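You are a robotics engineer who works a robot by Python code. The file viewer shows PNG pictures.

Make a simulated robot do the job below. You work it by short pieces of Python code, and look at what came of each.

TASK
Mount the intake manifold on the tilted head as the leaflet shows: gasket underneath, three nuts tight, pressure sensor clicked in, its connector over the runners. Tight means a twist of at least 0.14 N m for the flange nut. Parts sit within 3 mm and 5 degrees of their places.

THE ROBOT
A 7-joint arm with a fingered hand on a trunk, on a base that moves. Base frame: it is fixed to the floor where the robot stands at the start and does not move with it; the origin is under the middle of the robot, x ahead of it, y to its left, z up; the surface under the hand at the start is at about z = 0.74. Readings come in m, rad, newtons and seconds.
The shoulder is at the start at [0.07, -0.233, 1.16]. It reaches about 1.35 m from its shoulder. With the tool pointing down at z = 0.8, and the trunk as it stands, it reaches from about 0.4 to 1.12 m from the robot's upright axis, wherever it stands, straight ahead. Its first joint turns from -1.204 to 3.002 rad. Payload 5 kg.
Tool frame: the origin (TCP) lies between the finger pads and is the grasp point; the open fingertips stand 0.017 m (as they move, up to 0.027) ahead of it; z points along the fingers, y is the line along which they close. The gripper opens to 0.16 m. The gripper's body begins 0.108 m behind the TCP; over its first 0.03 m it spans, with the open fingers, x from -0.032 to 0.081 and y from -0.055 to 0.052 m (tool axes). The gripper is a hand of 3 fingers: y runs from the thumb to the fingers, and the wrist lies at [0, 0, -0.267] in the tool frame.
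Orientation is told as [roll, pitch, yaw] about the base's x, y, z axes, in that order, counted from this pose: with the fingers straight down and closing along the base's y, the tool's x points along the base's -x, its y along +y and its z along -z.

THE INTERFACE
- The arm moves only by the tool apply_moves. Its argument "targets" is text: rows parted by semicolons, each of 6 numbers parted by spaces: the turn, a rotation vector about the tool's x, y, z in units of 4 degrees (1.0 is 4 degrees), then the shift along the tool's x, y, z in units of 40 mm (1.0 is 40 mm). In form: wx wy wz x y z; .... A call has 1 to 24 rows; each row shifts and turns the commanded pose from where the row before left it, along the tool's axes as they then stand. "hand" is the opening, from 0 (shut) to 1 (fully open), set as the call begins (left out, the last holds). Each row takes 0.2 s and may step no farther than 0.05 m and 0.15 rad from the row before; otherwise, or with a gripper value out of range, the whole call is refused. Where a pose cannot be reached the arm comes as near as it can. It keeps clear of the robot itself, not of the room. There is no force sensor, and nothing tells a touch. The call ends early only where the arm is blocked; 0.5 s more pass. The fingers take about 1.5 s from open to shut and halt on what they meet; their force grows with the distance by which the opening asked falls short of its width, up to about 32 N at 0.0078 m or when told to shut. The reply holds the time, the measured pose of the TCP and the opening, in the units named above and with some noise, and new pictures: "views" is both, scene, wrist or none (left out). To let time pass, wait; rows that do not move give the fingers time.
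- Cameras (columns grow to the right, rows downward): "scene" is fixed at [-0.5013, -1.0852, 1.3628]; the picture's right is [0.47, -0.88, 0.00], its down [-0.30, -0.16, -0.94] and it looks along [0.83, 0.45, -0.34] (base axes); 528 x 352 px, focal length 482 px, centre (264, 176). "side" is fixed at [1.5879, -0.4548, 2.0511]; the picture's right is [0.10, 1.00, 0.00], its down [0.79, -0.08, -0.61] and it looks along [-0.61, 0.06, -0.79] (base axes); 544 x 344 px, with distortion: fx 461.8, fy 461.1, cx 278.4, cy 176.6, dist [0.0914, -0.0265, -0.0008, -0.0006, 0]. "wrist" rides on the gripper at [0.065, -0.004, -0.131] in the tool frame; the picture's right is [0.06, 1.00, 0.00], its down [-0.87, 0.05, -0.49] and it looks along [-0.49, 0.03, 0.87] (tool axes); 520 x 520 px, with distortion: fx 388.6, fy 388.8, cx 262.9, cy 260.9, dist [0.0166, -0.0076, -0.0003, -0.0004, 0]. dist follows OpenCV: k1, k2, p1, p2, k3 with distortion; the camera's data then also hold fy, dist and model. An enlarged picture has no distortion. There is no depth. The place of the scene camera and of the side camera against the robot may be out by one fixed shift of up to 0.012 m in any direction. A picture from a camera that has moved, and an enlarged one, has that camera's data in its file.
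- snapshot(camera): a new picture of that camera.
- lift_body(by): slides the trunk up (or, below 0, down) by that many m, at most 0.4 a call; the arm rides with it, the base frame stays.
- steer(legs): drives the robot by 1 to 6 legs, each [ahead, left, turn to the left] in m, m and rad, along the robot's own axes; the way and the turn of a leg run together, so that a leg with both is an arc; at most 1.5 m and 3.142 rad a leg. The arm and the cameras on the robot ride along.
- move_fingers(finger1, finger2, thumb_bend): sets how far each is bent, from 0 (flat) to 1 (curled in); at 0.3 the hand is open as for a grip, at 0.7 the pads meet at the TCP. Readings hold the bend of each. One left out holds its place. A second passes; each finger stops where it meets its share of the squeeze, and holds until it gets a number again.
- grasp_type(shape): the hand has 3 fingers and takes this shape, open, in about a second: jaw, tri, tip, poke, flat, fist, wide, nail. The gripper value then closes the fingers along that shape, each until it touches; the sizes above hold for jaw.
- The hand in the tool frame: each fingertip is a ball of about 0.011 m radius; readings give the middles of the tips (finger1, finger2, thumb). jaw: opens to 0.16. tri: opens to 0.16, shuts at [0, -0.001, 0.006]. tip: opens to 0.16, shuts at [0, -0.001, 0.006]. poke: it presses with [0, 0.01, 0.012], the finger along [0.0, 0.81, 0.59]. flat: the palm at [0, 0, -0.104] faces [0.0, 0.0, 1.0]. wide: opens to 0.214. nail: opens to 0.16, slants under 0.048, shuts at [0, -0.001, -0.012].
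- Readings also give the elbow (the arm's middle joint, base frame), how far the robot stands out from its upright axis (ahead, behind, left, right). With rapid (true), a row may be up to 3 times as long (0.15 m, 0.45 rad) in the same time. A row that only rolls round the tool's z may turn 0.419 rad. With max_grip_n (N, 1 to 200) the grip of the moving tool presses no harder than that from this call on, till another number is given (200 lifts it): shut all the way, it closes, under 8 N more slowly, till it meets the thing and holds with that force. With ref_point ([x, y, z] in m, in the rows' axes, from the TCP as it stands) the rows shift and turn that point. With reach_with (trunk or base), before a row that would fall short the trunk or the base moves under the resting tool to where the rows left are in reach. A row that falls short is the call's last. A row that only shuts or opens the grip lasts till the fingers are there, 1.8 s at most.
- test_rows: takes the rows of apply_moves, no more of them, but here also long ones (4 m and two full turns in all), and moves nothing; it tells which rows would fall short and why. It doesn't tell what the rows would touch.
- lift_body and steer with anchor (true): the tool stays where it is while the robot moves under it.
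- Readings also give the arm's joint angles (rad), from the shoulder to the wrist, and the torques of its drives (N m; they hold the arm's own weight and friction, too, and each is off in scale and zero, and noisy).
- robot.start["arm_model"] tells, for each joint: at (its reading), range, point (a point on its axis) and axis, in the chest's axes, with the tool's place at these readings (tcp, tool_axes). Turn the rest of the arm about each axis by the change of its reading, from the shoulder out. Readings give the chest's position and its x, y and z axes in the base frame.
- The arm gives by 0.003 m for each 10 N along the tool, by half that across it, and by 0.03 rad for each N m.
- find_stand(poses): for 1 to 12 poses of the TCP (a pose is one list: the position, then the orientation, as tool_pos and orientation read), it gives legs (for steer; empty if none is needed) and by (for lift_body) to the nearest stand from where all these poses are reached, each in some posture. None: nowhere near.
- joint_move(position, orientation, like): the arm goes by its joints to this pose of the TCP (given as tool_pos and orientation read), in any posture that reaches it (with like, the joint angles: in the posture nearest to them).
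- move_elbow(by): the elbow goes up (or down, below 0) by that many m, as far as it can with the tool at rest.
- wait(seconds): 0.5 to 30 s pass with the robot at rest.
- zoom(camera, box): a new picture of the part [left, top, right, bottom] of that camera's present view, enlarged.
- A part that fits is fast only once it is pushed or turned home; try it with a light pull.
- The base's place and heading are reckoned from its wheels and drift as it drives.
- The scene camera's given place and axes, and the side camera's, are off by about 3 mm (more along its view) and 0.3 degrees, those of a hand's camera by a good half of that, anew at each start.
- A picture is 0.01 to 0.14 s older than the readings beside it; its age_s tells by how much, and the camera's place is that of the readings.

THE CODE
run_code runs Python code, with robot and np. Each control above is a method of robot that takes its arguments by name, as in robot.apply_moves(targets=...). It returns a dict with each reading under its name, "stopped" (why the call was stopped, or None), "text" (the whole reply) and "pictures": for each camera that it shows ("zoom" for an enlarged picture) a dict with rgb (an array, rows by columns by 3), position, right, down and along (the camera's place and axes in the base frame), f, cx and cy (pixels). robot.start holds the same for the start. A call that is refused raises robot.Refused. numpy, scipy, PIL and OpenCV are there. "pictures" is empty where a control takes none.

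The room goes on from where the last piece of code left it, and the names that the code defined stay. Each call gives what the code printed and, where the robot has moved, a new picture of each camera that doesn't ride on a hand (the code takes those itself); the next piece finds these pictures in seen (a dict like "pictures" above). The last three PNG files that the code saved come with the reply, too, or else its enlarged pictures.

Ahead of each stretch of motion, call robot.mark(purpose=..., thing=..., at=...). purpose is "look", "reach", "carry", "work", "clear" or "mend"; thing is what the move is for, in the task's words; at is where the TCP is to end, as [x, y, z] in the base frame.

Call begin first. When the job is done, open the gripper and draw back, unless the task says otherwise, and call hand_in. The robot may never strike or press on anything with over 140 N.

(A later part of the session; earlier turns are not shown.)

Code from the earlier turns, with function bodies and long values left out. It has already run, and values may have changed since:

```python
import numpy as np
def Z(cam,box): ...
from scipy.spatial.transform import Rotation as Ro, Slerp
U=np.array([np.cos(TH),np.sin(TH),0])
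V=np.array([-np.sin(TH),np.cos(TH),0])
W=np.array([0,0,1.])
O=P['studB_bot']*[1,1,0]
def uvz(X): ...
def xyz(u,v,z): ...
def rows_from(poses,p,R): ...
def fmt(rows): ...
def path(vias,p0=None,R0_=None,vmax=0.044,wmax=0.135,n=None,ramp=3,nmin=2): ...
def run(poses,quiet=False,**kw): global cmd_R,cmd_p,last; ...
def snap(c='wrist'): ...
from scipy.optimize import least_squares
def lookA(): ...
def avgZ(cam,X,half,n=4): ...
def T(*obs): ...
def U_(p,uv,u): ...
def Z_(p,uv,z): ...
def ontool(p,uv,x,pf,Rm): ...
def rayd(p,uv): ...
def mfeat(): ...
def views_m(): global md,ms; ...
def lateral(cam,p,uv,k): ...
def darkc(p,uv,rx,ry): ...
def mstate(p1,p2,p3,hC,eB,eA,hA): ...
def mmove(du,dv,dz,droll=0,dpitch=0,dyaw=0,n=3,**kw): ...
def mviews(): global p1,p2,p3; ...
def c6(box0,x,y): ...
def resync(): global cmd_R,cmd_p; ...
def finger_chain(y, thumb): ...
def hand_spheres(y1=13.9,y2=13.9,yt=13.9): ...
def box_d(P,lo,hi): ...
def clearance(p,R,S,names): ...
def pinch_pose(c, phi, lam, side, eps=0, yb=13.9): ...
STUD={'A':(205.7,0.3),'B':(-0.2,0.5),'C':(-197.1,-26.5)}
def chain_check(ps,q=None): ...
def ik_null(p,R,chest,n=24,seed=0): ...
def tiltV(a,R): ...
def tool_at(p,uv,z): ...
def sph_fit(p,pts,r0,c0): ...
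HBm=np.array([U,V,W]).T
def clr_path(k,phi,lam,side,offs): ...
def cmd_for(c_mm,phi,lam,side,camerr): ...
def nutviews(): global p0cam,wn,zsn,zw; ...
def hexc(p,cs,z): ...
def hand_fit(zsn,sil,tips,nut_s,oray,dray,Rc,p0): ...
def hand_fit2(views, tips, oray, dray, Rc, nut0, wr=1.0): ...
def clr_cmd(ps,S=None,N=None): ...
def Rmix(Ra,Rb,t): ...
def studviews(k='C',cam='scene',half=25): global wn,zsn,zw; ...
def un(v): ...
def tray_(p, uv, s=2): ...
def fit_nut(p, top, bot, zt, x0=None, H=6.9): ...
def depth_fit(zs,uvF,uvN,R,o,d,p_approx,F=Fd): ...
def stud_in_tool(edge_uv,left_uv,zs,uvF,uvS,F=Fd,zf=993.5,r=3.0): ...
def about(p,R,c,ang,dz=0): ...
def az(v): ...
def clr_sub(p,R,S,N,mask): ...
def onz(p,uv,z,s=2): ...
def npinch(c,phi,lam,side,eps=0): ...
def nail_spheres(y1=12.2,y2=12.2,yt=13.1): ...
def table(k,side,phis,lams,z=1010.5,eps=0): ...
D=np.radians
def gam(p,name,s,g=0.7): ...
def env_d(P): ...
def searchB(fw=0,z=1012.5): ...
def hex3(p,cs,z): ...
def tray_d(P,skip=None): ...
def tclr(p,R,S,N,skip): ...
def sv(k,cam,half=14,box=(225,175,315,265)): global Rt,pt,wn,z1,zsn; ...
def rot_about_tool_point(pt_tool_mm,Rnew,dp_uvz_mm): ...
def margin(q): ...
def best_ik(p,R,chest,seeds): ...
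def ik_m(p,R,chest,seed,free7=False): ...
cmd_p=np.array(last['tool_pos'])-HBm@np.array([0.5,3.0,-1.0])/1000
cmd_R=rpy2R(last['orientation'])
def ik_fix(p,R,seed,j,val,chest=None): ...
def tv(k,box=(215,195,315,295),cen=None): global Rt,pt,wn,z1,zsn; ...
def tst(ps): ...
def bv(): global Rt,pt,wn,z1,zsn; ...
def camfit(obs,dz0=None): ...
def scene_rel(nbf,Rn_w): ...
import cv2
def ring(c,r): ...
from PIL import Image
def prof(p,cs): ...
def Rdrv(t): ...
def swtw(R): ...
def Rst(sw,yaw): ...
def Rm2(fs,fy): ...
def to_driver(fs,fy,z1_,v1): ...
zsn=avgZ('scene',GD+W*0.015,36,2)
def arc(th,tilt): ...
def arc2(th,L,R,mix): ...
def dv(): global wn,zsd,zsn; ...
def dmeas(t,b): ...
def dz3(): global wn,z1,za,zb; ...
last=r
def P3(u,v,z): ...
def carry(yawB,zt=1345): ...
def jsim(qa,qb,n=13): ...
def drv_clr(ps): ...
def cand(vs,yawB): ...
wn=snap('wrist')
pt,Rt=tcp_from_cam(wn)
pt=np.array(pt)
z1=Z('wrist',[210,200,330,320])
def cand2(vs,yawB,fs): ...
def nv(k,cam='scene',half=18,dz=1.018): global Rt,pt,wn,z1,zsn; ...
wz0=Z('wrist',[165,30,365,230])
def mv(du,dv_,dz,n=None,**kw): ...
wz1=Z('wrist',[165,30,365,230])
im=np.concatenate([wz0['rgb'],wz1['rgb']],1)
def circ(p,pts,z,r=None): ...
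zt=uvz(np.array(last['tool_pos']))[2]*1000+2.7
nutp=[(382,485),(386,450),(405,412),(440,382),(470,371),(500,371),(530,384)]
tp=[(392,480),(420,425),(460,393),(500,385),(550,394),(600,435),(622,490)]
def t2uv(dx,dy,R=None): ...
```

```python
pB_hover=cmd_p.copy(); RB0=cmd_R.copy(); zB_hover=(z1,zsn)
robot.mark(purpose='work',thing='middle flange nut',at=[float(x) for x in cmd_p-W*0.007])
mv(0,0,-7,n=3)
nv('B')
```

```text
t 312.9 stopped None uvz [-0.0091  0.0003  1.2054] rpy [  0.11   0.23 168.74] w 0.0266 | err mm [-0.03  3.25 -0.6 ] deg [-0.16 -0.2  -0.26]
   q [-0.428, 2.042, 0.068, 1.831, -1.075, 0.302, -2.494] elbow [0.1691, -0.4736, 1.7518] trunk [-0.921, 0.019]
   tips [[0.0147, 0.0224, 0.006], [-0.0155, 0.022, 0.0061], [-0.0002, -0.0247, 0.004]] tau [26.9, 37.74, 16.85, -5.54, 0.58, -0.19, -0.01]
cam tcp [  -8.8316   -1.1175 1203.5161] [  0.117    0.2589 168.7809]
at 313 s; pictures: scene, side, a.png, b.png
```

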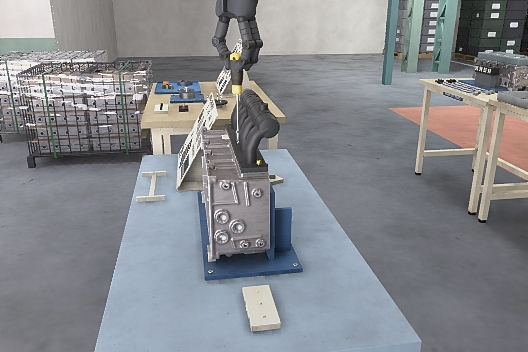

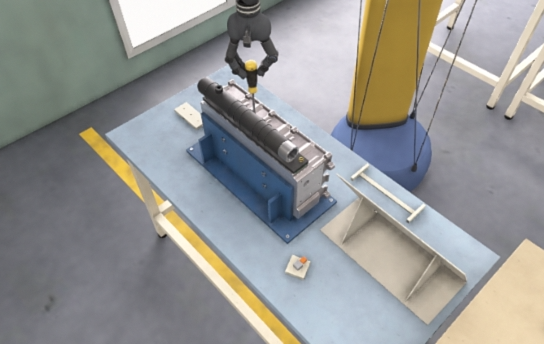

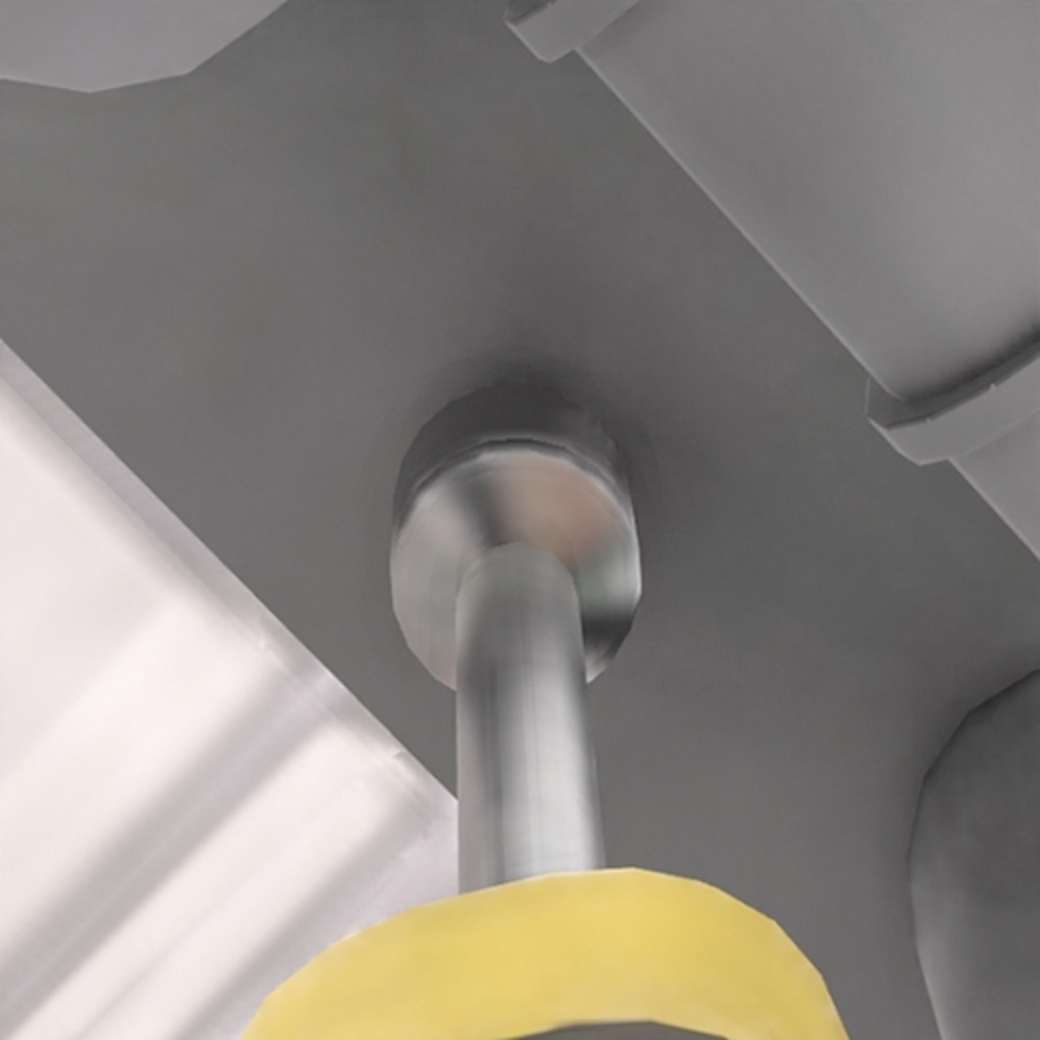

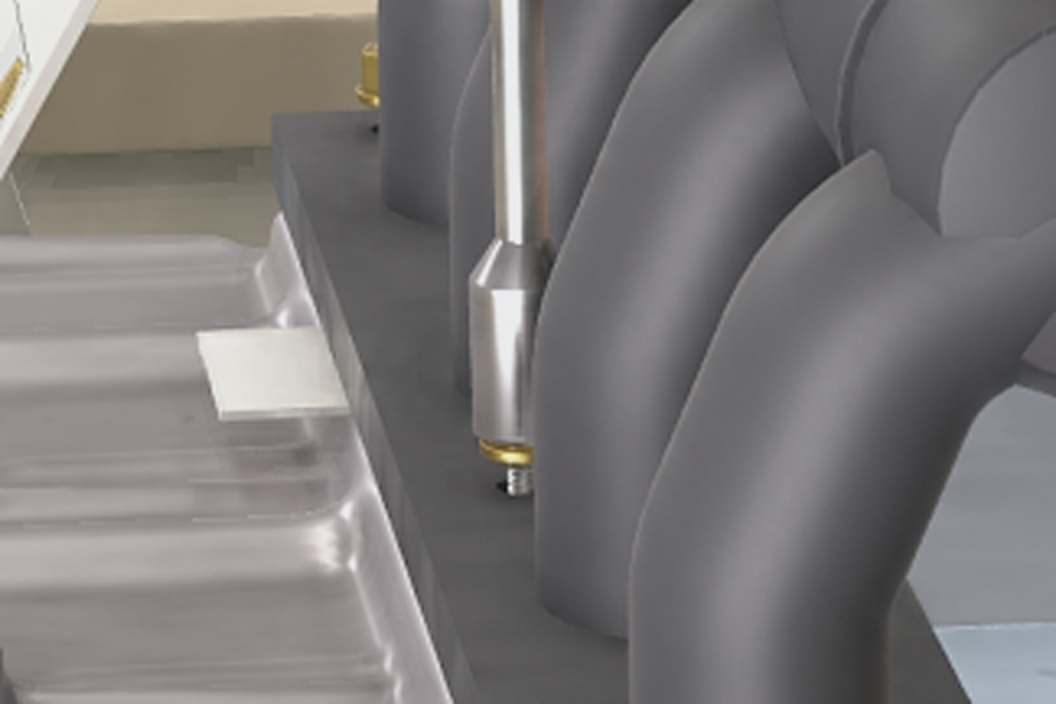

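```python
def roll_poses(deg,p0=None,R0_=None,shift=None,wmax=0.40,ease=(0.3,0.7)):
    p0=cmd_p if p0 is None else p0; R0_=cmd_R if R0_ is None else R0_
    A=abs(D(deg)); n=0
    while wmax*(n+2*sum(ease))<A: n+=1
    w=np.r_[ease,np.ones(n),ease[::-1]]; c=np.cumsum(w)/w.sum()*D(deg)
    p1=p0 if shift is None else p0+shift
    return [(p1,R0_@Ro.from_rotvec([0,0,a]).as_matrix()) for a in c]
ps=roll_poses(180,shift=cmd_R@np.array([2.2,-0.3,0])/1000)
print(fmt(rows_from(ps,cmd_p,cmd_R))); print(tst(ps))
run(ps)
nv('B'); gam(wn,'c.png',2,0.8)
```

```text
0.00000 0.00000 1.68750 0.05500 -0.00750 0.00000; 0.00000 0.00000 3.93750 0.00000 0.00000 0.00000; 0.00000 0.00000 5.62500 0.00000 0.00000 0.00000; 0.00000 0.00000 5.62500 0.00000 0.00000 0.00000; 0.00000 0.00000 5.62500 0.00000 0.00000 0.00000; 0.00000 0.00000 5.62500 0.00000 0.00000 0.00000; 0.00000 0.00000 5.62500 0.00000 0.00000 0.00000; 0.00000 0.00000 5.62500 0.00000 0.00000 0.00000; 0.00000 0.00000 3.93750 0.00000 0.00000 0.00000; 0.00000 0.00000 1.68750 0.00000 0.00000 0.00000
every row is in reach
t 316.1 stopped None uvz [-0.0074 -0.0011  1.2063] rpy [ -0.11   0.   -10.89] w 0.0266 | err mm [-0.02  3.28  0.3 ] deg [-0.11  0.02  0.11]
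   q [-0.494, 1.929, 0.253, 1.806, -1.237, 0.236, 0.595] elbow [0.1596, -0.4933, 1.6961] trunk [-0.921, 0.019]
   tips [[0.0147, 0.0224, 0.006], [-0.0155, 0.022, 0.0061], [-0.0002, -0.0247, 0.004]] tau [25.19, 37.01, 17.69, -3.5, 0.23, -0.28, 0.13]
cam tcp [  -8.0853   -2.8024 1204.4709] [ -0.0859   0.1975 -10.8775]
at 316 s; pictures: scene, side, a.png, b.png, c.png
```

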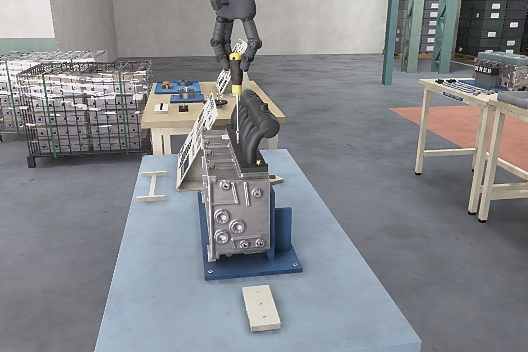

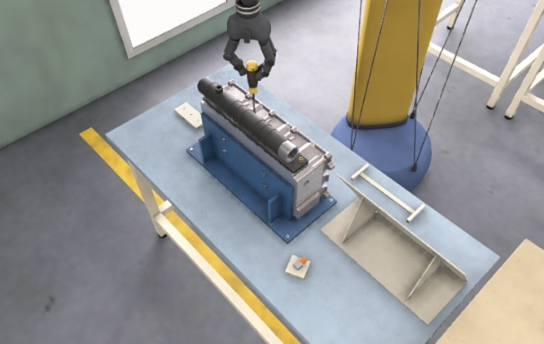

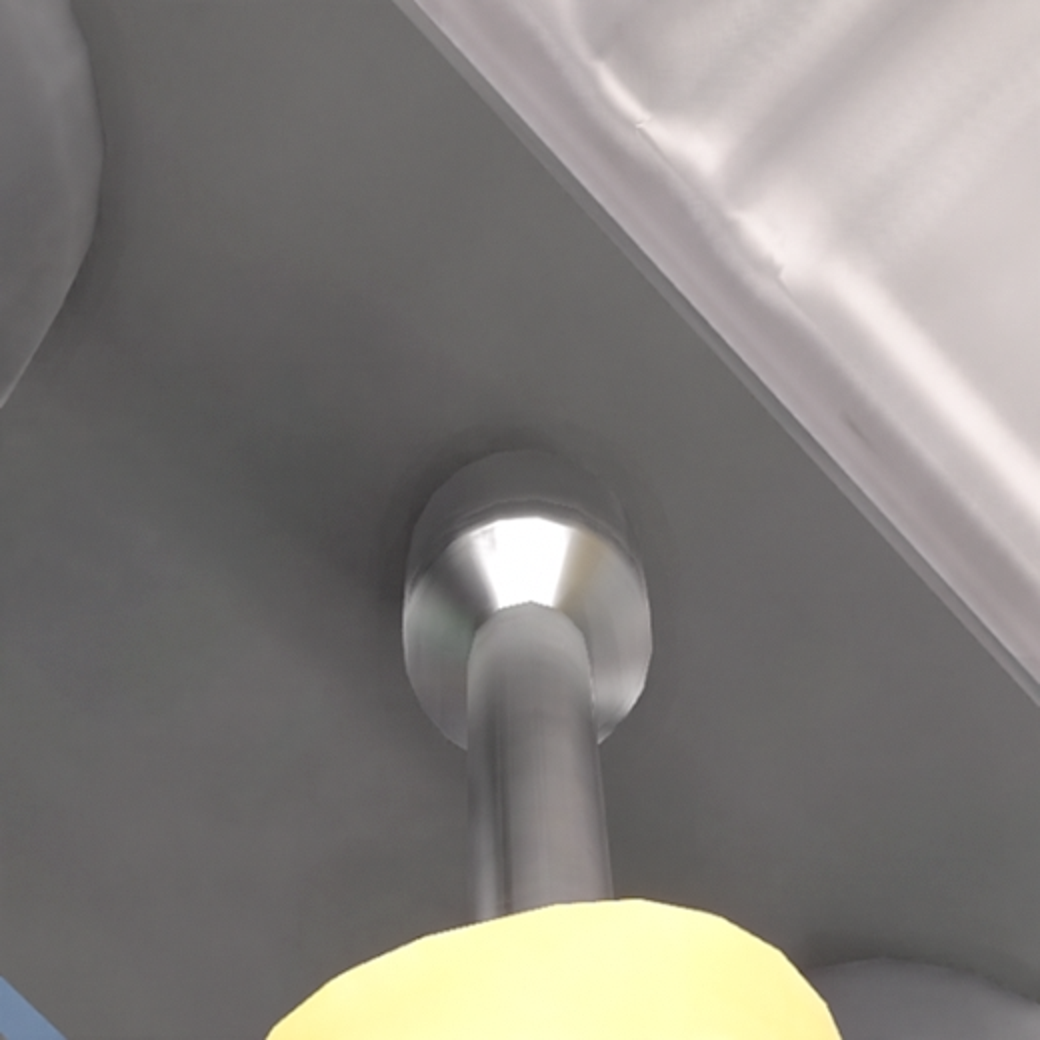

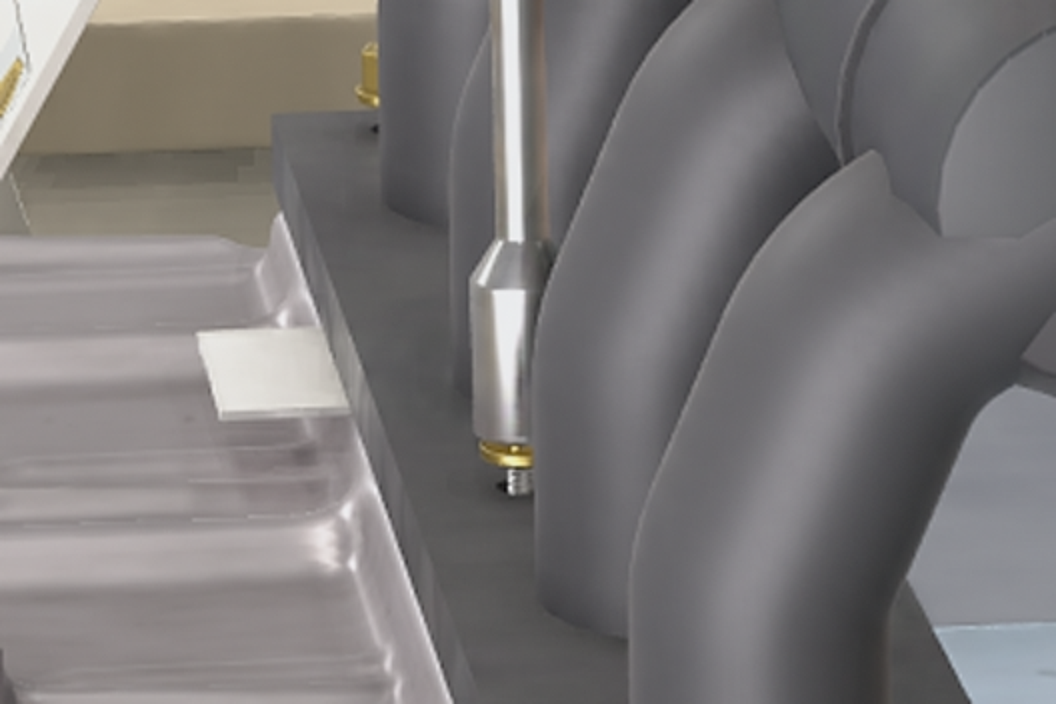

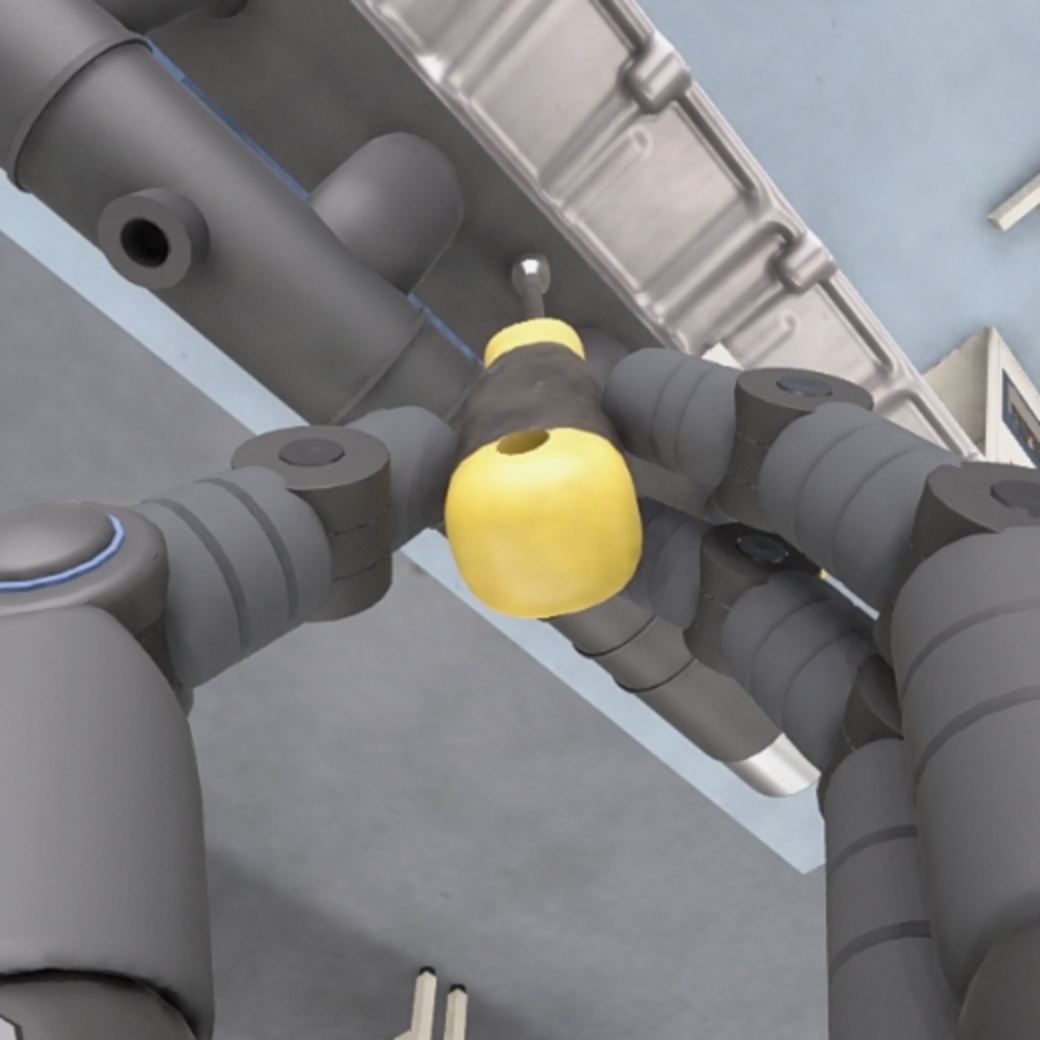

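```python
wBoss1=wn; zBoss1=Z('wrist',[35,80,115,160])
zN=[zB_hover[1]]
ps=roll_poses(120)
p_seat=ps[-1][0]; R_end=ps[-1][1]
p_up=p_seat+W*0.0075
ps+=[(p_seat+W*0.004,R_end),(p_up,R_end)]
print(tst(ps))
run(ps)
nv('B')
im=np.concatenate([zB_hover[1]['rgb'][160:260,215:305],zsn['rgb'][160:260,215:305]],1); gam({'rgb':im},'c.png',8,0.8)
```

```text
every row is in reach
t 318.7 stopped None uvz [-0.0078  0.0003  1.2129] rpy [  -0.06    0.   -130.69] w 0.0266 | err mm [-0.36  4.67 -0.6 ] deg [0.04 0.04 0.31]
   q [-0.471, 1.939, 0.241, 1.806, -1.243, 0.253, 2.683] elbow [0.1578, -0.4952, 1.7027] trunk [-0.921, 0.019]
   tips [[0.0147, 0.0224, 0.006], [-0.0155, 0.022, 0.0061], [-0.0002, -0.0247, 0.004]] tau [27.21, 37.77, 17.41, -4.01, 0.26, -0.14, 0.24]
cam tcp [  -7.0453   -2.2827 1210.5262] [  -0.0778    0.149  -130.7147]
at 319 s; pictures: scene, side, a.png, b.png, c.png
```

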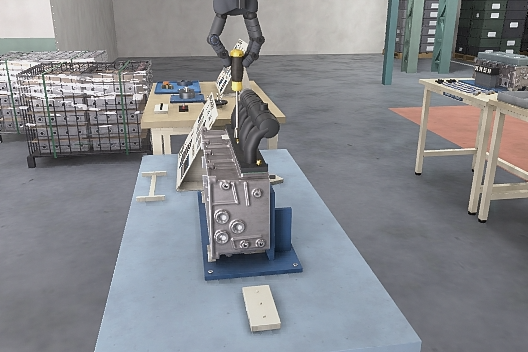

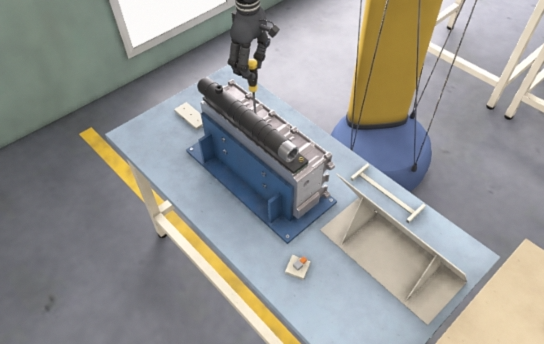

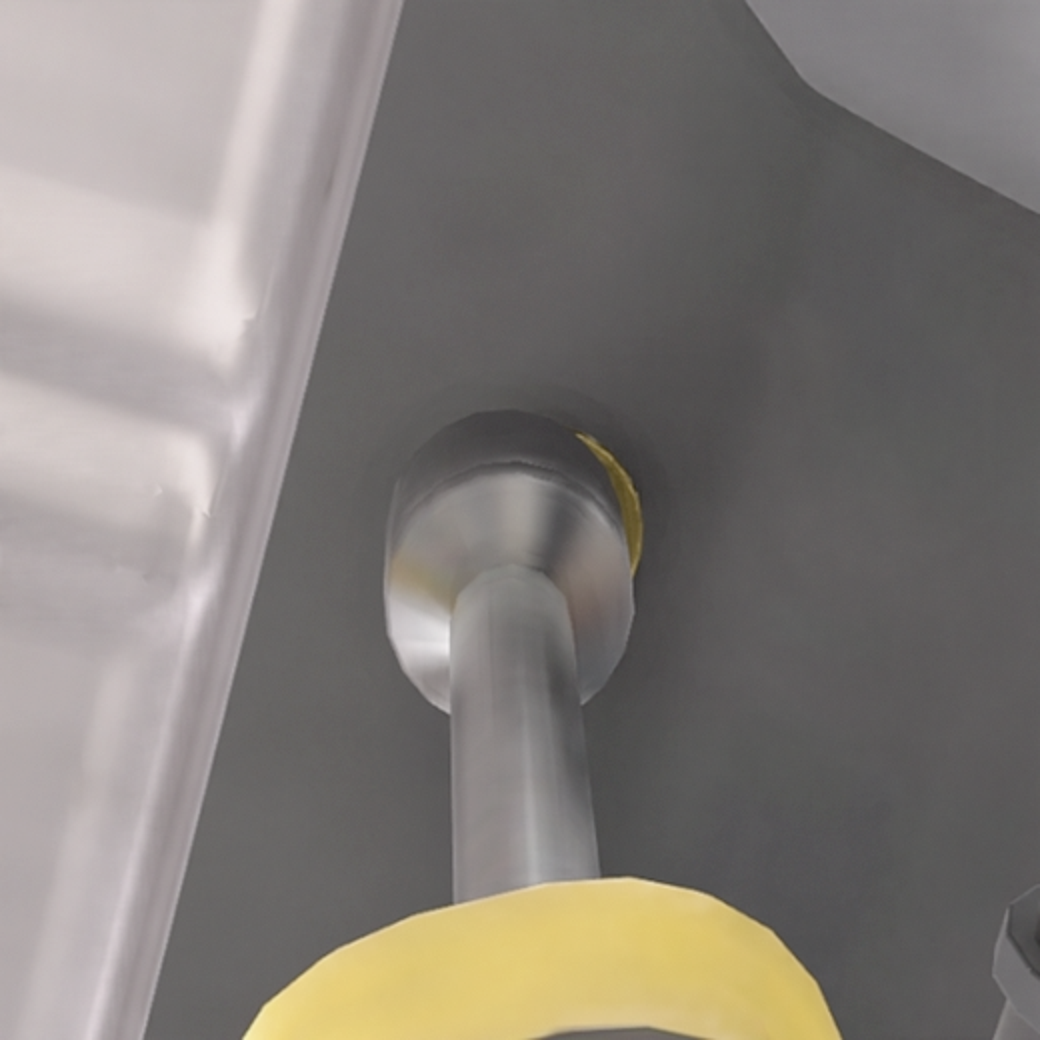

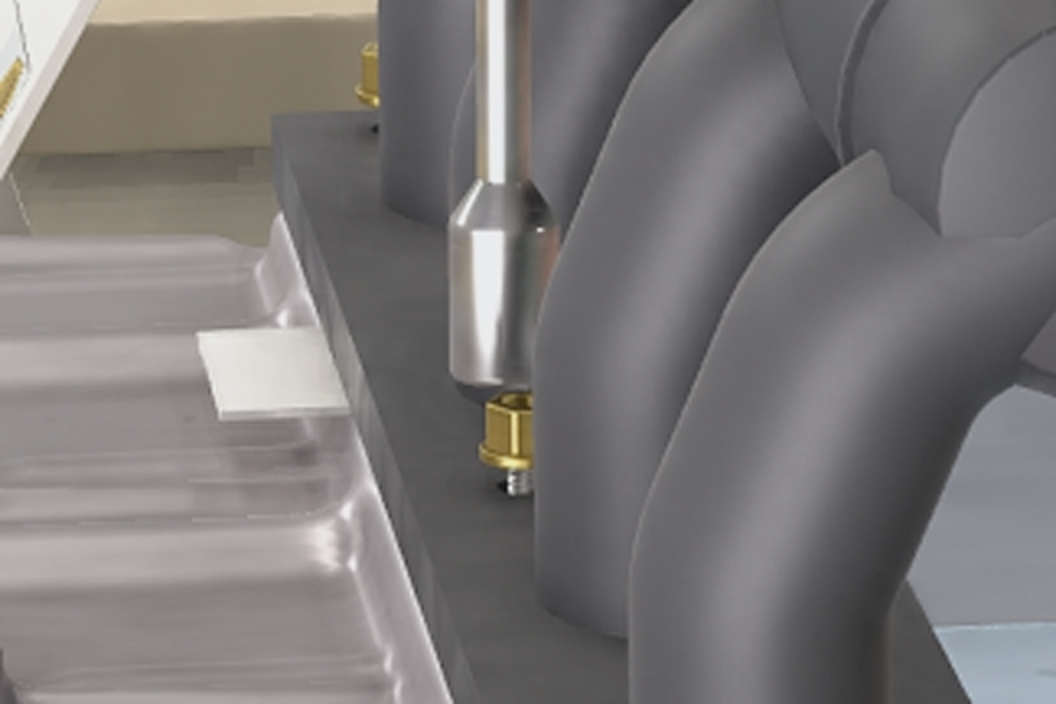

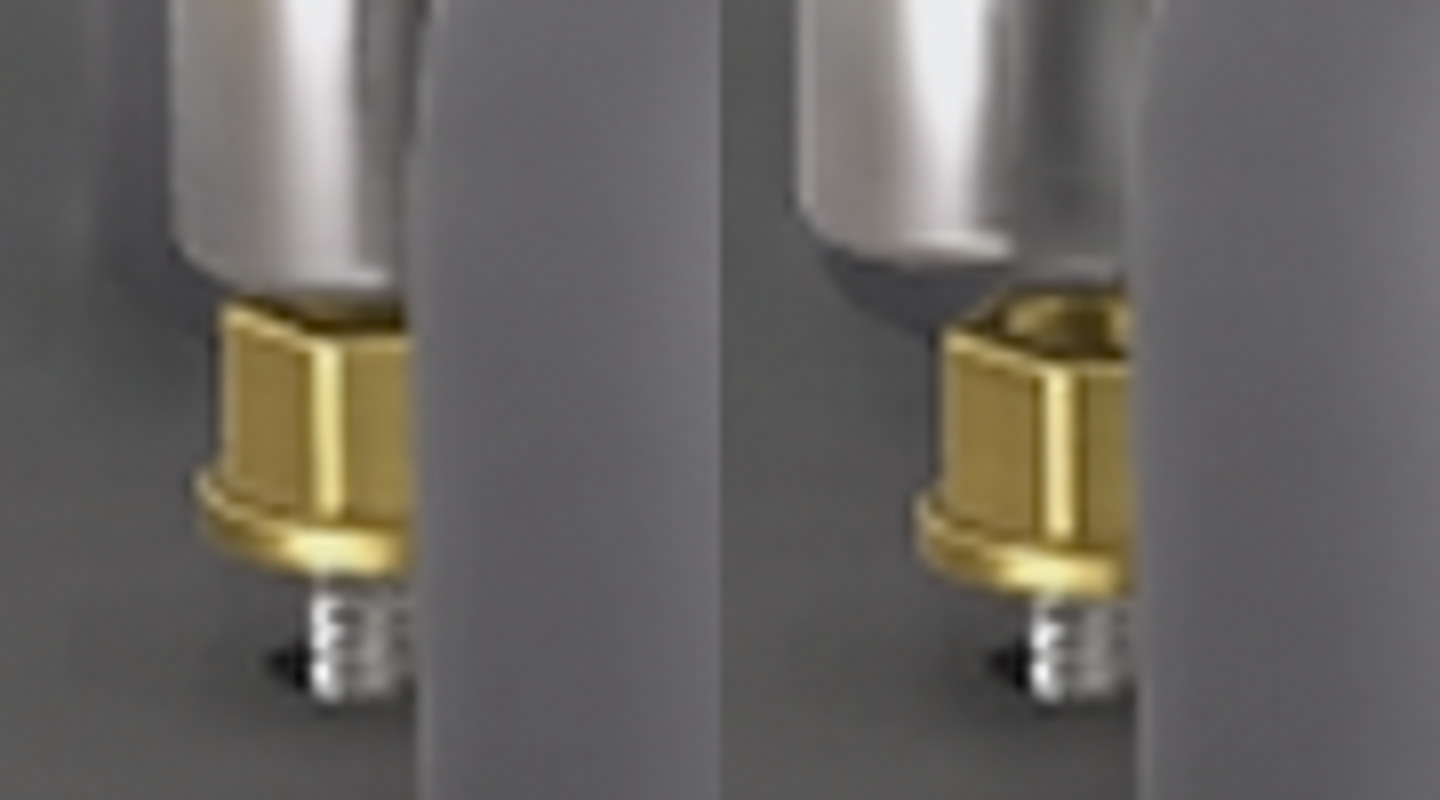

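```python
def cv(k,cam='scene',half=18,dz=1.018,name='a.png',crop=(130,270,190,330),show=True):
    global z1,zsn
    z1=Z('wrist',[225,90,305,170])
    zsn=avgZ(cam,xyz(STUD[k][0]/1000,STUD[k][1]/1000,dz),half,3)
    a=cv2.resize(np.asarray(z1['rgb'],np.float32)[150:390,140:380],(720,720),interpolation=cv2.INTER_CUBIC)
    b=cv2.resize(np.asarray(zsn['rgb'],np.float32)[crop[0]:crop[0]+144,crop[2]:crop[2]+144],(720,720),interpolation=cv2.INTER_CUBIC)
    im=np.clip(np.concatenate([a,b],1),0,255)
    if show: gam({'rgb':im},name,1,0.7)
    return im
ps=roll_poses(-305.5)
R_start=ps[-1][1]
p_hov=p_up+R_start@np.array([-0.6,0,0])/1000-W*0.0018
ps[-1]=(p_up+(p_hov-p_up)*0.4,R_start); ps.append((p_hov,R_start))
print(len(ps),tst(ps))
run(ps)
im=cv('B')
```

```text
17 every row is in reach
t 322.7 stopped None uvz [-0.0072  0.0004  1.2119] rpy [  0.11  -0.17 174.24] w 0.0266 | err mm [0.65 4.34 0.2 ] deg [-0.1   0.18 -0.26]
   q [-0.452, 2.354, -0.243, 1.866, -0.614, 0.449, -2.423] elbow [0.2332, -0.3755, 1.8648] trunk [-0.921, 0.019]
   tips [[0.0147, 0.0224, 0.006], [-0.0155, 0.022, 0.0061], [-0.0002, -0.0247, 0.004]] tau [31.06, 32.44, 10.38, -8.52, 0.33, -0.12, 0.15]
at 323 s; pictures: scene, side, a.png
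```

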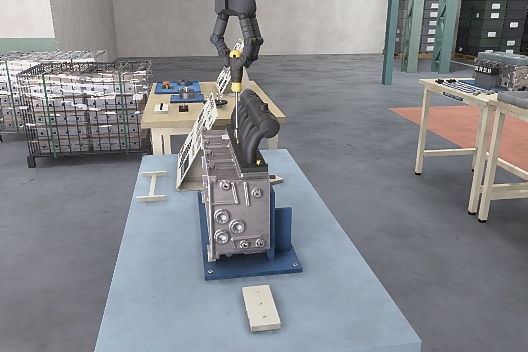

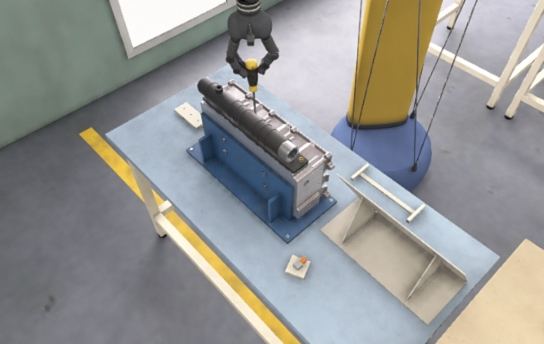

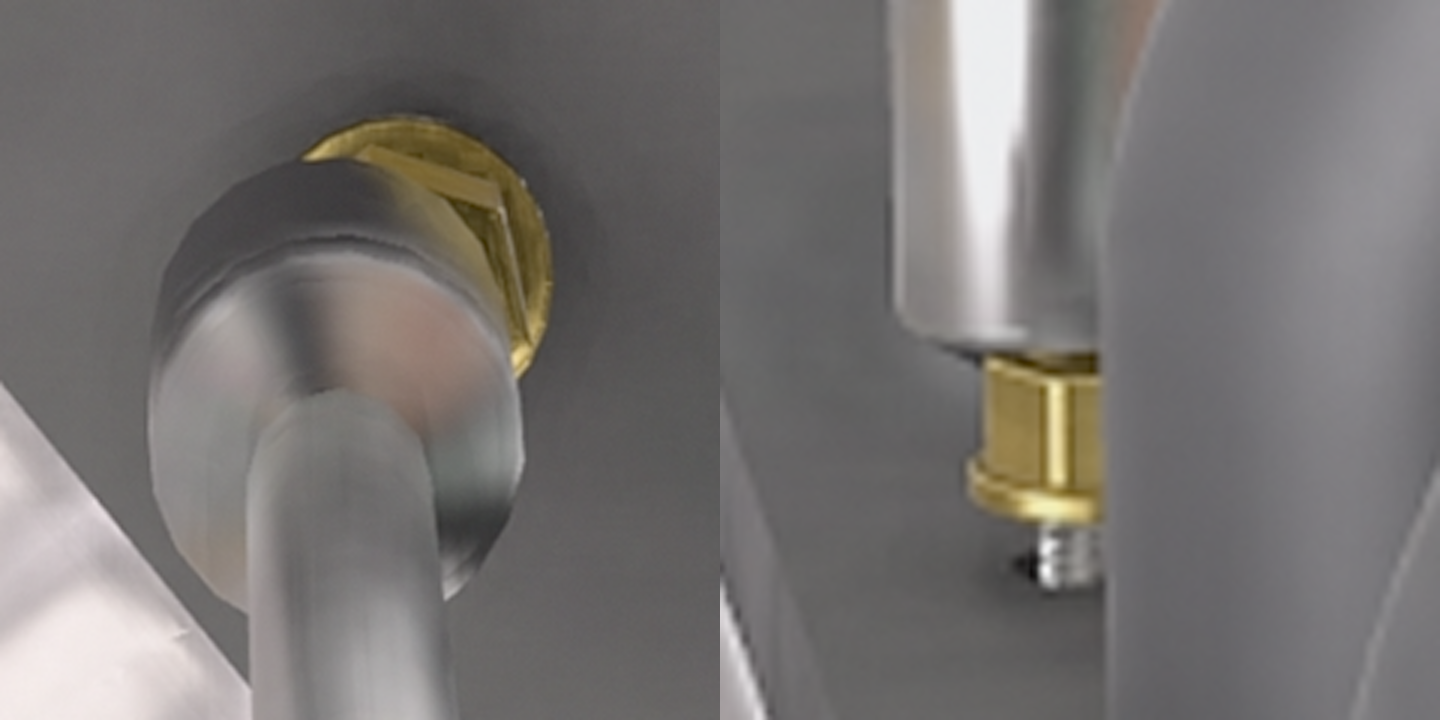

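```python
WBOX=[165,30,365,230]
def wavg(box,n=2):
    zz=[Z('wrist',box) for _ in range(n)]
    za=dict(zz[0]); za['rgb']=np.mean([q['rgb'] for q in zz],0).astype(np.float32); return za
wa=wavg(WBOX); wb=wavg([225,90,305,170])
for k_ in ('position','right','down','along','f','cx','cy'): print(k_,wa[k_],wb[k_])
w0=snap('wrist'); print(w0['position'],w0['along'],w0['cx'],w0['f'])
rgb=wb['rgb']; gold=(rgb[...,0]-rgb[...,2])/(rgb.sum(2)+20)
Image.fromarray(np.clip(gold*800,0,255).astype(np.uint8)).resize((780,780)).save('b.png')
gam(wa,'a.png',2,0.8)
```

```text
position [ 0.6324 -0.436   1.3412] [ 0.6324 -0.436   1.3412]
right [-0.0394 -0.9992  0.0018] [-0.0394 -0.9992  0.0018]
down [-0.8684  0.035   0.4947] [-0.8684  0.035   0.4947]
along [-0.4944  0.0179 -0.869 ] [-0.4944  0.0179 -0.869 ]
f 1011.4 2529.6
cx 254.3 246.2
cy 598.8 1109.4
[ 0.6324 -0.436   1.3412] [-0.4944  0.0179 -0.869 ] 262.9 388.6
at 323 s; pictures: b.png, a.png
```

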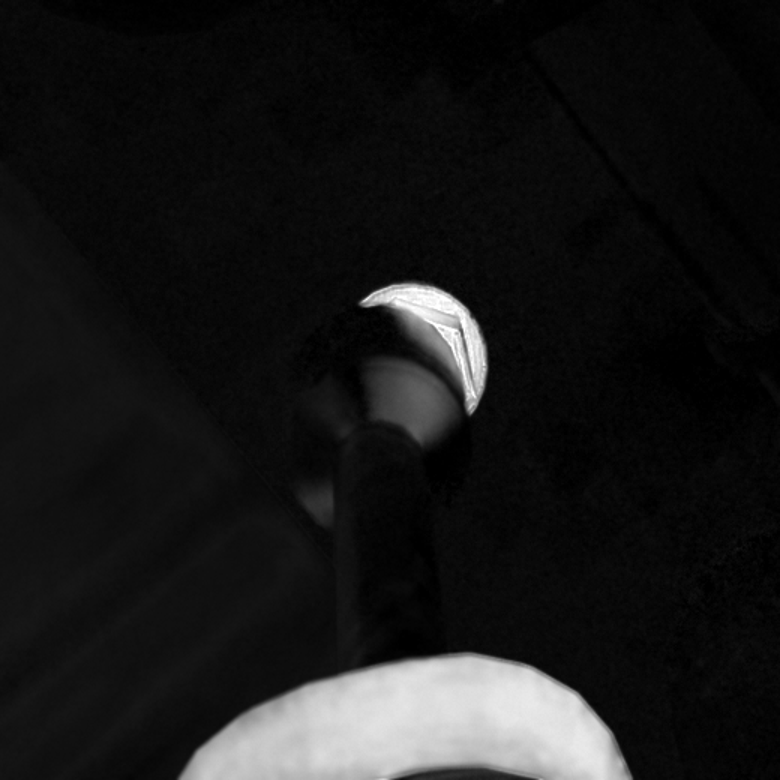

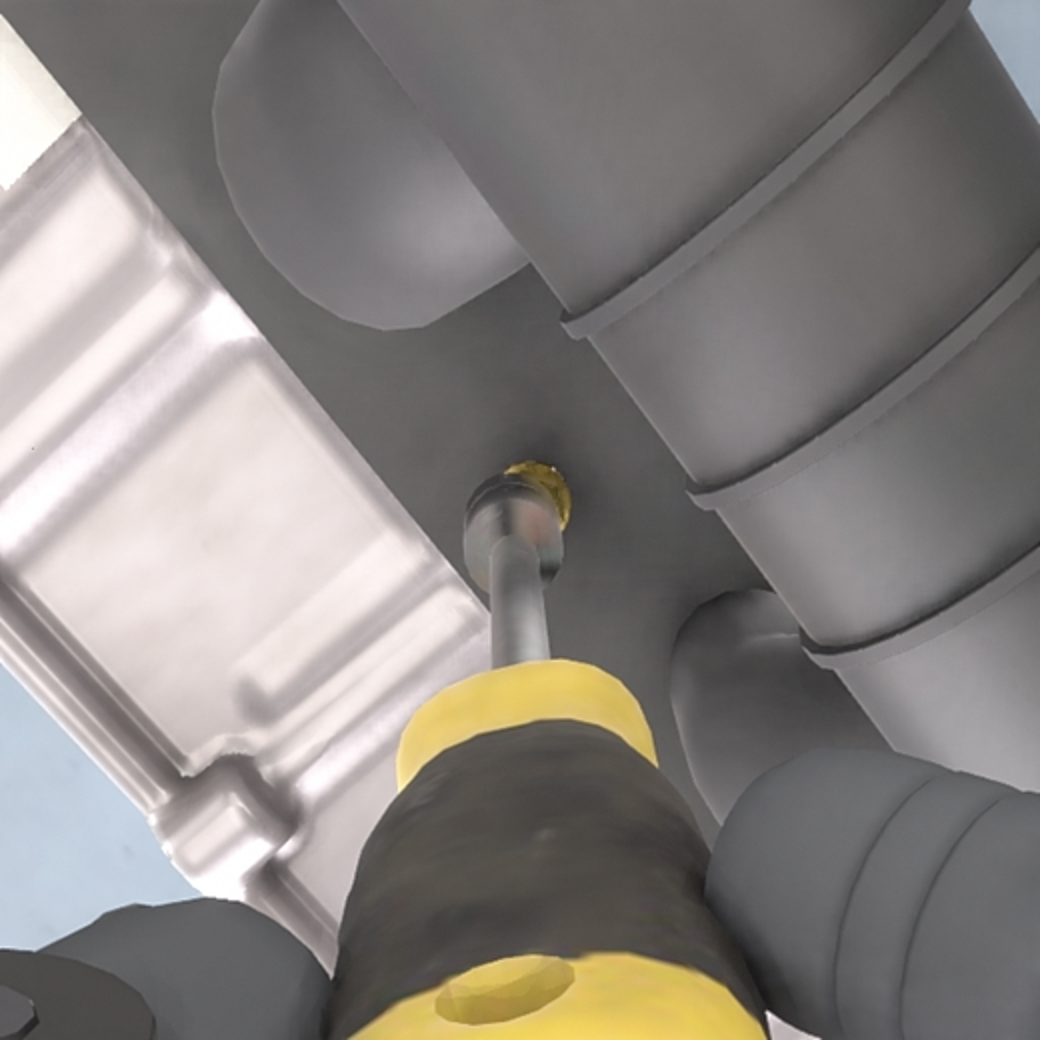

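```python
SBOX=[225,90,305,170]
def Hplane(p,z):
    K=np.array([[p['f'],0,p['cx']],[0,p.get('fy',p['f']) or p['f'],p['cy']],[0,0,1]])
    Rc=np.array([p['right'],p['down'],p['along']]); C=np.array(p['position'])
    return K@Rc@np.c_[U,V,O+W*z-C]      # (u,v,1)->pixel
def px2uv(p,px,z):
    q=np.linalg.solve(Hplane(p,z),np.c_[np.atleast_2d(px),np.ones(len(np.atleast_2d(px)))].T); return (q[:2]/q[2]).T*1000
def goldarc(p):
    rgb=np.asarray(p['rgb'],np.float32); g=(rgb[...,0]-rgb[...,2])/(rgb.sum(2)+20); g=cv2.GaussianBlur(g,(0,0),0.8)
    g[400:]=0
    m=(g>0.15).astype(np.uint8); n,lab,st,_=cv2.connectedComponentsWithStats(m)
    if n<2: return None
    i=1+np.argmax(st[1:,4]); 
    if st[i,4]<60: return None
    pts=np.argwhere(lab==i)[:,::-1].astype(np.float32)
    return cv2.convexHull(pts)[:,0,:]
def fitnut(p,zn,r=None,c0=None):
    hp=goldarc(p)
    if hp is None: return None
    Q=px2uv(p,hp,zn); tipz=p['position'][2]-0.3315
    c0=px2uv(p,[255,250],zn)[0] if c0 is None else c0
    f=lambda x:np.hypot(*(Q-x[:2]).T)-(x[2] if r is None else r)+1e-6*x[2]
    s=least_squares(f,[*c0,6.3],loss='cauchy',f_scale=0.15); return s.x,np.round(np.sort(np.abs(s.fun))[[len(Q)//2,-1]],2),len(Q)
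def tipz(p): return p['position'][2]-0.3315
print(tipz(wb), 'fixed tip z ~1013.3')
DZ=1.0133-tipz(wb)
zn=1.0040-DZ
print(fitnut(wb,zn),fitnut(wb,zn,6.3))
tp=np.array([(163,275),(192,218),(235,180),(290,160),(335,157),(380,168)])/3+[140,150]-0.33
Q=px2uv(wb,tp,tipz(wb)); s=least_squares(lambda x:np.hypot(*(Q-x).T)-7.37,px2uv(wb,[252,260],tipz(wb))[0]); print(s.x,np.round(s.fun,2))
q=Hplane(wb,tipz(wb))@np.r_[s.x/1000,1]; TIPPX=q[:2]/q[2]; print(TIPPX)
def gray(p): return np.asarray(p['rgb'],np.float32).mean(2)
def edge(g,s=1.2):
    g=cv2.GaussianBlur(np.log(g+20),(0,0),s); return np.sqrt(np.hypot(cv2.Sobel(g,cv2.CV_32F,1,0),cv2.Sobel(g,cv2.CV_32F,0,1)))
TPL=edge(gray(wb))[222:400,200:305].copy()
TPLM=np.zeros(TPL.shape,np.float32); cv2.circle(TPLM,(252-200,297-222),52,1,-1); TPLM[100:,218-200:292-200]=1
def socket_px(p):
    e=edge(gray(p)); r=cv2.matchTemplate(e[162:460,140:365],TPL,cv2.TM_CCOEFF_NORMED,mask=TPLM)
    r=np.nan_to_num(r,nan=0,posinf=0,neginf=0); iy,ix=np.unravel_index(np.argmax(r),r.shape)
    sub=lambda a,b,c:0.5*(a-c)/(a-2*b+c)
    d=np.array([ix+sub(*r[iy,ix-1:ix+2])-60,iy+sub(*r[iy-1:iy+2,ix])-60])
    return TIPPX+d*1.04,float(r[iy,ix])
print(socket_px(wb),socket_px(zB_hover[0]),socket_px(z1))
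zz=zB_hover[0]; print('earlier centred hover: tip',px2uv(zz,socket_px(zz)[0],tipz(zz)),fitnut(zz,zn+0.0008,6.3,c0=px2uv(zz,[252,236],zn)[0]))
```

```text
1.0097 fixed tip z ~1013.3
(array([-8.6395, -4.3061,  6.6728]), array([0.02, 0.24]), 23) (array([     -8.6395,      -4.3061, -372756.4893]), array([0.02, 0.24]), 23)
[-7.1257 -1.366 ] [-0.1   0.04  0.07  0.01  0.   -0.07]
[247.7684 262.8061]
(array([247.7701, 262.8056]), 1.0000001192092896) (array([248.6877, 251.2452]), 0.7112151384353638) (array([247.769, 262.805]), 0.9967452883720398)
earlier centred hover: tip [[-9.3303 -4.3384]] (array([    -9.3894,     -4.7051, 273192.8403]), array([0.03, 0.19]), 8)
at 323 s; pictures: none, as the robot has not moved
```

```python
def fitnut(p,zn,r=6.65,c0=None):
    hp=goldarc(p)
    if hp is None: return None
    Q=px2uv(p,hp,zn); c0=px2uv(p,[252,250],zn)[0] if c0 is None else c0
    s=least_squares(lambda x:np.hypot(*(Q-x).T)-r,c0,loss='cauchy',f_scale=0.15); return s.x,np.round(np.sort(np.abs(s.fun))[[len(Q)//2,-1]],2),len(Q)
def mkref(wa,N,poly,zp):
    m=np.zeros((520,520),np.uint8)
    for pl_ in poly: cv2.fillPoly(m,[np.int32(np.array(pl_)/2)],255)
    return dict(p=wa,N=np.array(N),m=m,z=zp)
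def bgshift(ref,p):
    Hm=Hplane(p,ref['z'])@np.linalg.inv(Hplane(ref['p'],ref['z']))
    f=lambda g:(lambda l:cv2.GaussianBlur(l,(0,0),1.0)-cv2.GaussianBlur(l,(0,0),6))(np.log(g+20))
    a=f(gray(ref['p'])); b=cv2.warpPerspective(f(gray(p)),Hm,(520,520),flags=cv2.INTER_LINEAR|cv2.WARP_INVERSE_MAP)
    R_=28; bp=cv2.copyMakeBorder(b,R_,R_,R_,R_,cv2.BORDER_CONSTANT,value=0)
    r=cv2.matchTemplate(bp,a,cv2.TM_CCORR_NORMED,mask=(ref['m']>0).astype(np.float32))
    iy,ix=np.unravel_index(np.argmax(r[1:-1,1:-1]),r[1:-1,1:-1].shape); iy+=1; ix+=1
    g_=np.array([r[iy,ix+1]-r[iy,ix-1],r[iy+1,ix]-r[iy-1,ix]])/2
    Hs=np.array([[r[iy,ix+1]-2*r[iy,ix]+r[iy,ix-1],0],[0,r[iy+1,ix]-2*r[iy,ix]+r[iy-1,ix]]]); Hs[0,1]=Hs[1,0]=(r[iy+1,ix+1]-r[iy+1,ix-1]-r[iy-1,ix+1]+r[iy-1,ix-1])/4
    d=np.array([ix-R_,iy-R_])-np.clip(np.linalg.solve(Hs,g_),-1,1)
    c=np.array([260.,260.])
    return px2uv(ref['p'],c+d,ref['z'])[0]-px2uv(ref['p'],c,ref['z'])[0],float(r[iy,ix])
NB=fitnut(wb,zn)[0]
REF={'B':mkref(wa,NB,[[(200,90),(240,90),(250,200),(400,300),(450,290),(440,350),(330,350),(440,520),(430,600),(400,560),(150,240),(110,140)],[(650,600),(760,570),(760,620),(700,660),(700,760),(665,740)]],0.999-DZ)}
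REF2={'B':mkref(wa,NB,[[(40,260),(120,220),(430,600),(380,700),(330,800),(200,740),(40,540)]],0.981-DZ)}
NZ={'B':1004.0}   # fixed z of the nut flange's rim
def offs(k,verbose=True):
    global wa1,wb1
    wa1=wavg(WBOX,1); wb1=wavg(SBOX,2)
    px,sc=socket_px(wb1); tip=px2uv(wb1,px,tipz(wb1))[0]
    out=[]
    for R_ in (REF,REF2):
        if k in R_:
            s,c=bgshift(R_[k],wa1); out.append(R_[k]['N']+s-tip)
            if verbose: print(' bg',np.round(out[-1],2),round(c,2),end=';')
    fn=fitnut(wb1,NZ[k]/1000-DZ,c0=tip+(out[0] if out else 0))
    if verbose: print(' gold',None if fn is None else (np.round(fn[0]-tip,2),fn[1],fn[2]),'| sock px',np.round(px,1),round(sc,2),'tip z',round((tipz(wb1)+DZ)*1000,1))
    return out,(None if fn is None else fn[0]-tip)
print(offs('B'))
mv(-1.5,-2.95,-0.3,n=2,quiet=True)
offs('B'); im=cv('B')
```

```text
bg [-1.51 -2.97] 1.0; bg [-1.51 -2.97] 1.0; gold (array([-1.52, -2.98]), array([0.03, 0.23]), 22) | sock px [247.8 262.8] 1.0 tip z 1013.3
([array([-1.5103, -2.966 ]), array([-1.5088, -2.971 ])], array([-1.5151, -2.9791]))
 bg [-0.06  0.97] 0.86; bg [-0.2   0.76] 0.99; gold (array([-0.11,  0.87]), array([0.03, 0.33]), 13) | sock px [247.  263.1] 0.74 tip z 1013.4
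at 323 s; pictures: scene, side, a.png
```

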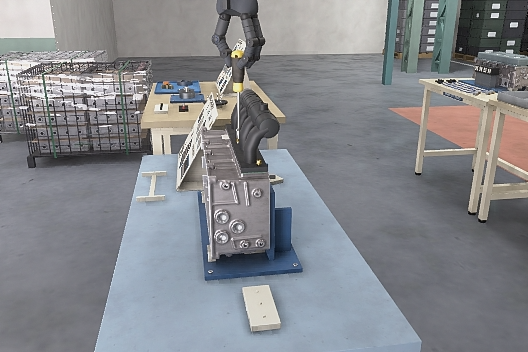

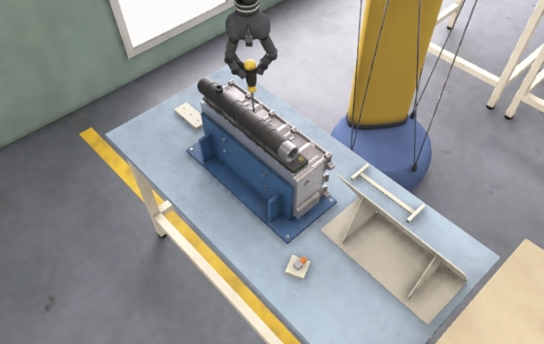

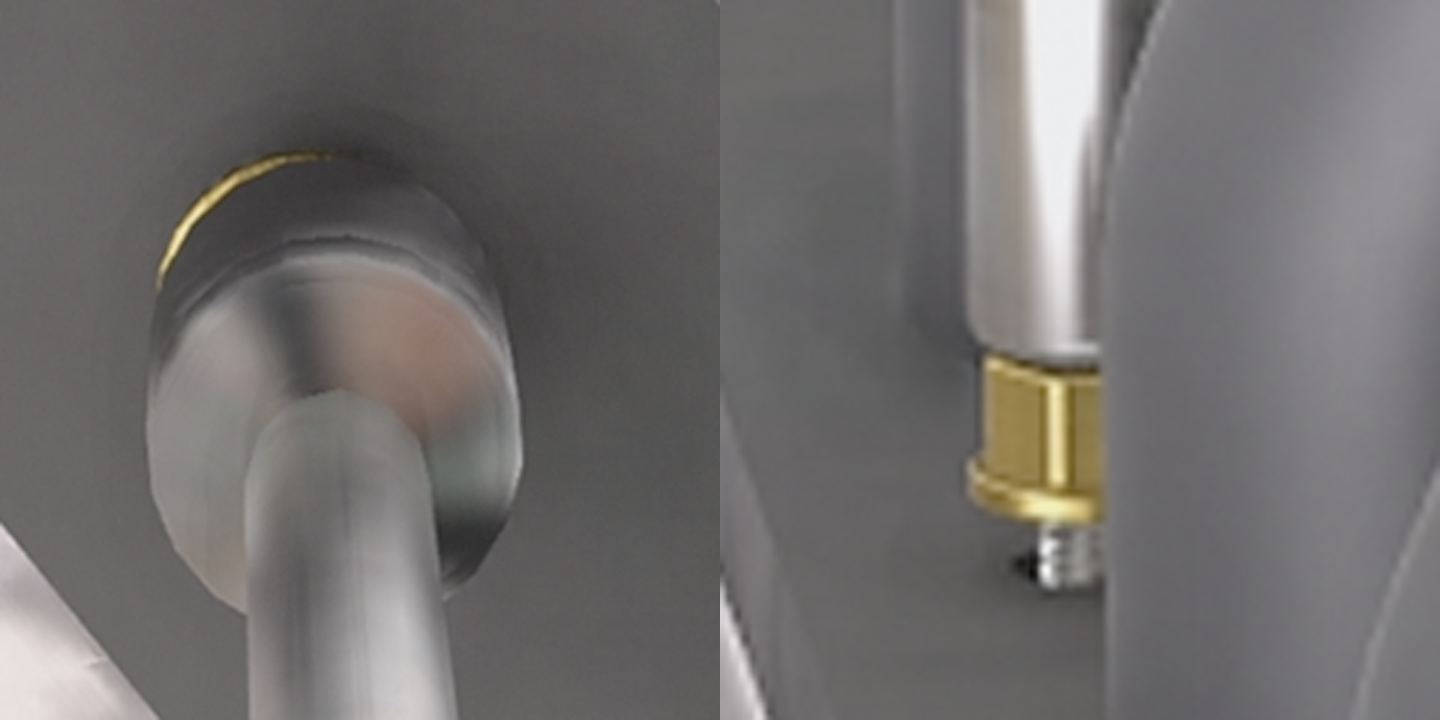

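```python
def seat_poses(d,dz):
    p1=cmd_p+HBm@np.array([d[0],d[1],0])/1000
    return [(p1-W*dz/1000*f,cmd_R) for f in (0.04,0.25,0.65,1.0)]
run(seat_poses((-0.1,0.7),7.5))
offs('B'); im=cv('B')
```

```text
t 324.3 stopped None uvz [-0.0094 -0.0031  1.2098] rpy [  0.06  -0.06 174.64] w 0.0271 | err mm [0.01 3.14 5.9 ] deg [-0.05  0.06  0.14]
   q [-0.463, 2.351, -0.243, 1.854, -0.609, 0.452, -2.436] elbow [0.2307, -0.3797, 1.8645] trunk [-0.921, 0.019]
   tips [[0.0147, 0.0224, 0.006], [-0.0155, 0.022, 0.0061], [-0.0002, -0.0247, 0.004]] tau [24.32, 27.62, 8.49, -5.2, 0.5, -0.28, 0.08]
 bg [1.4  0.36] 0.86; bg [1.23 0.17] 0.99; gold (array([1.36, 0.19]), array([0.02, 0.37]), 22) | sock px [244.8 276.5] 0.75 tip z 1011.7
at 324 s; pictures: scene, side, a.png
```

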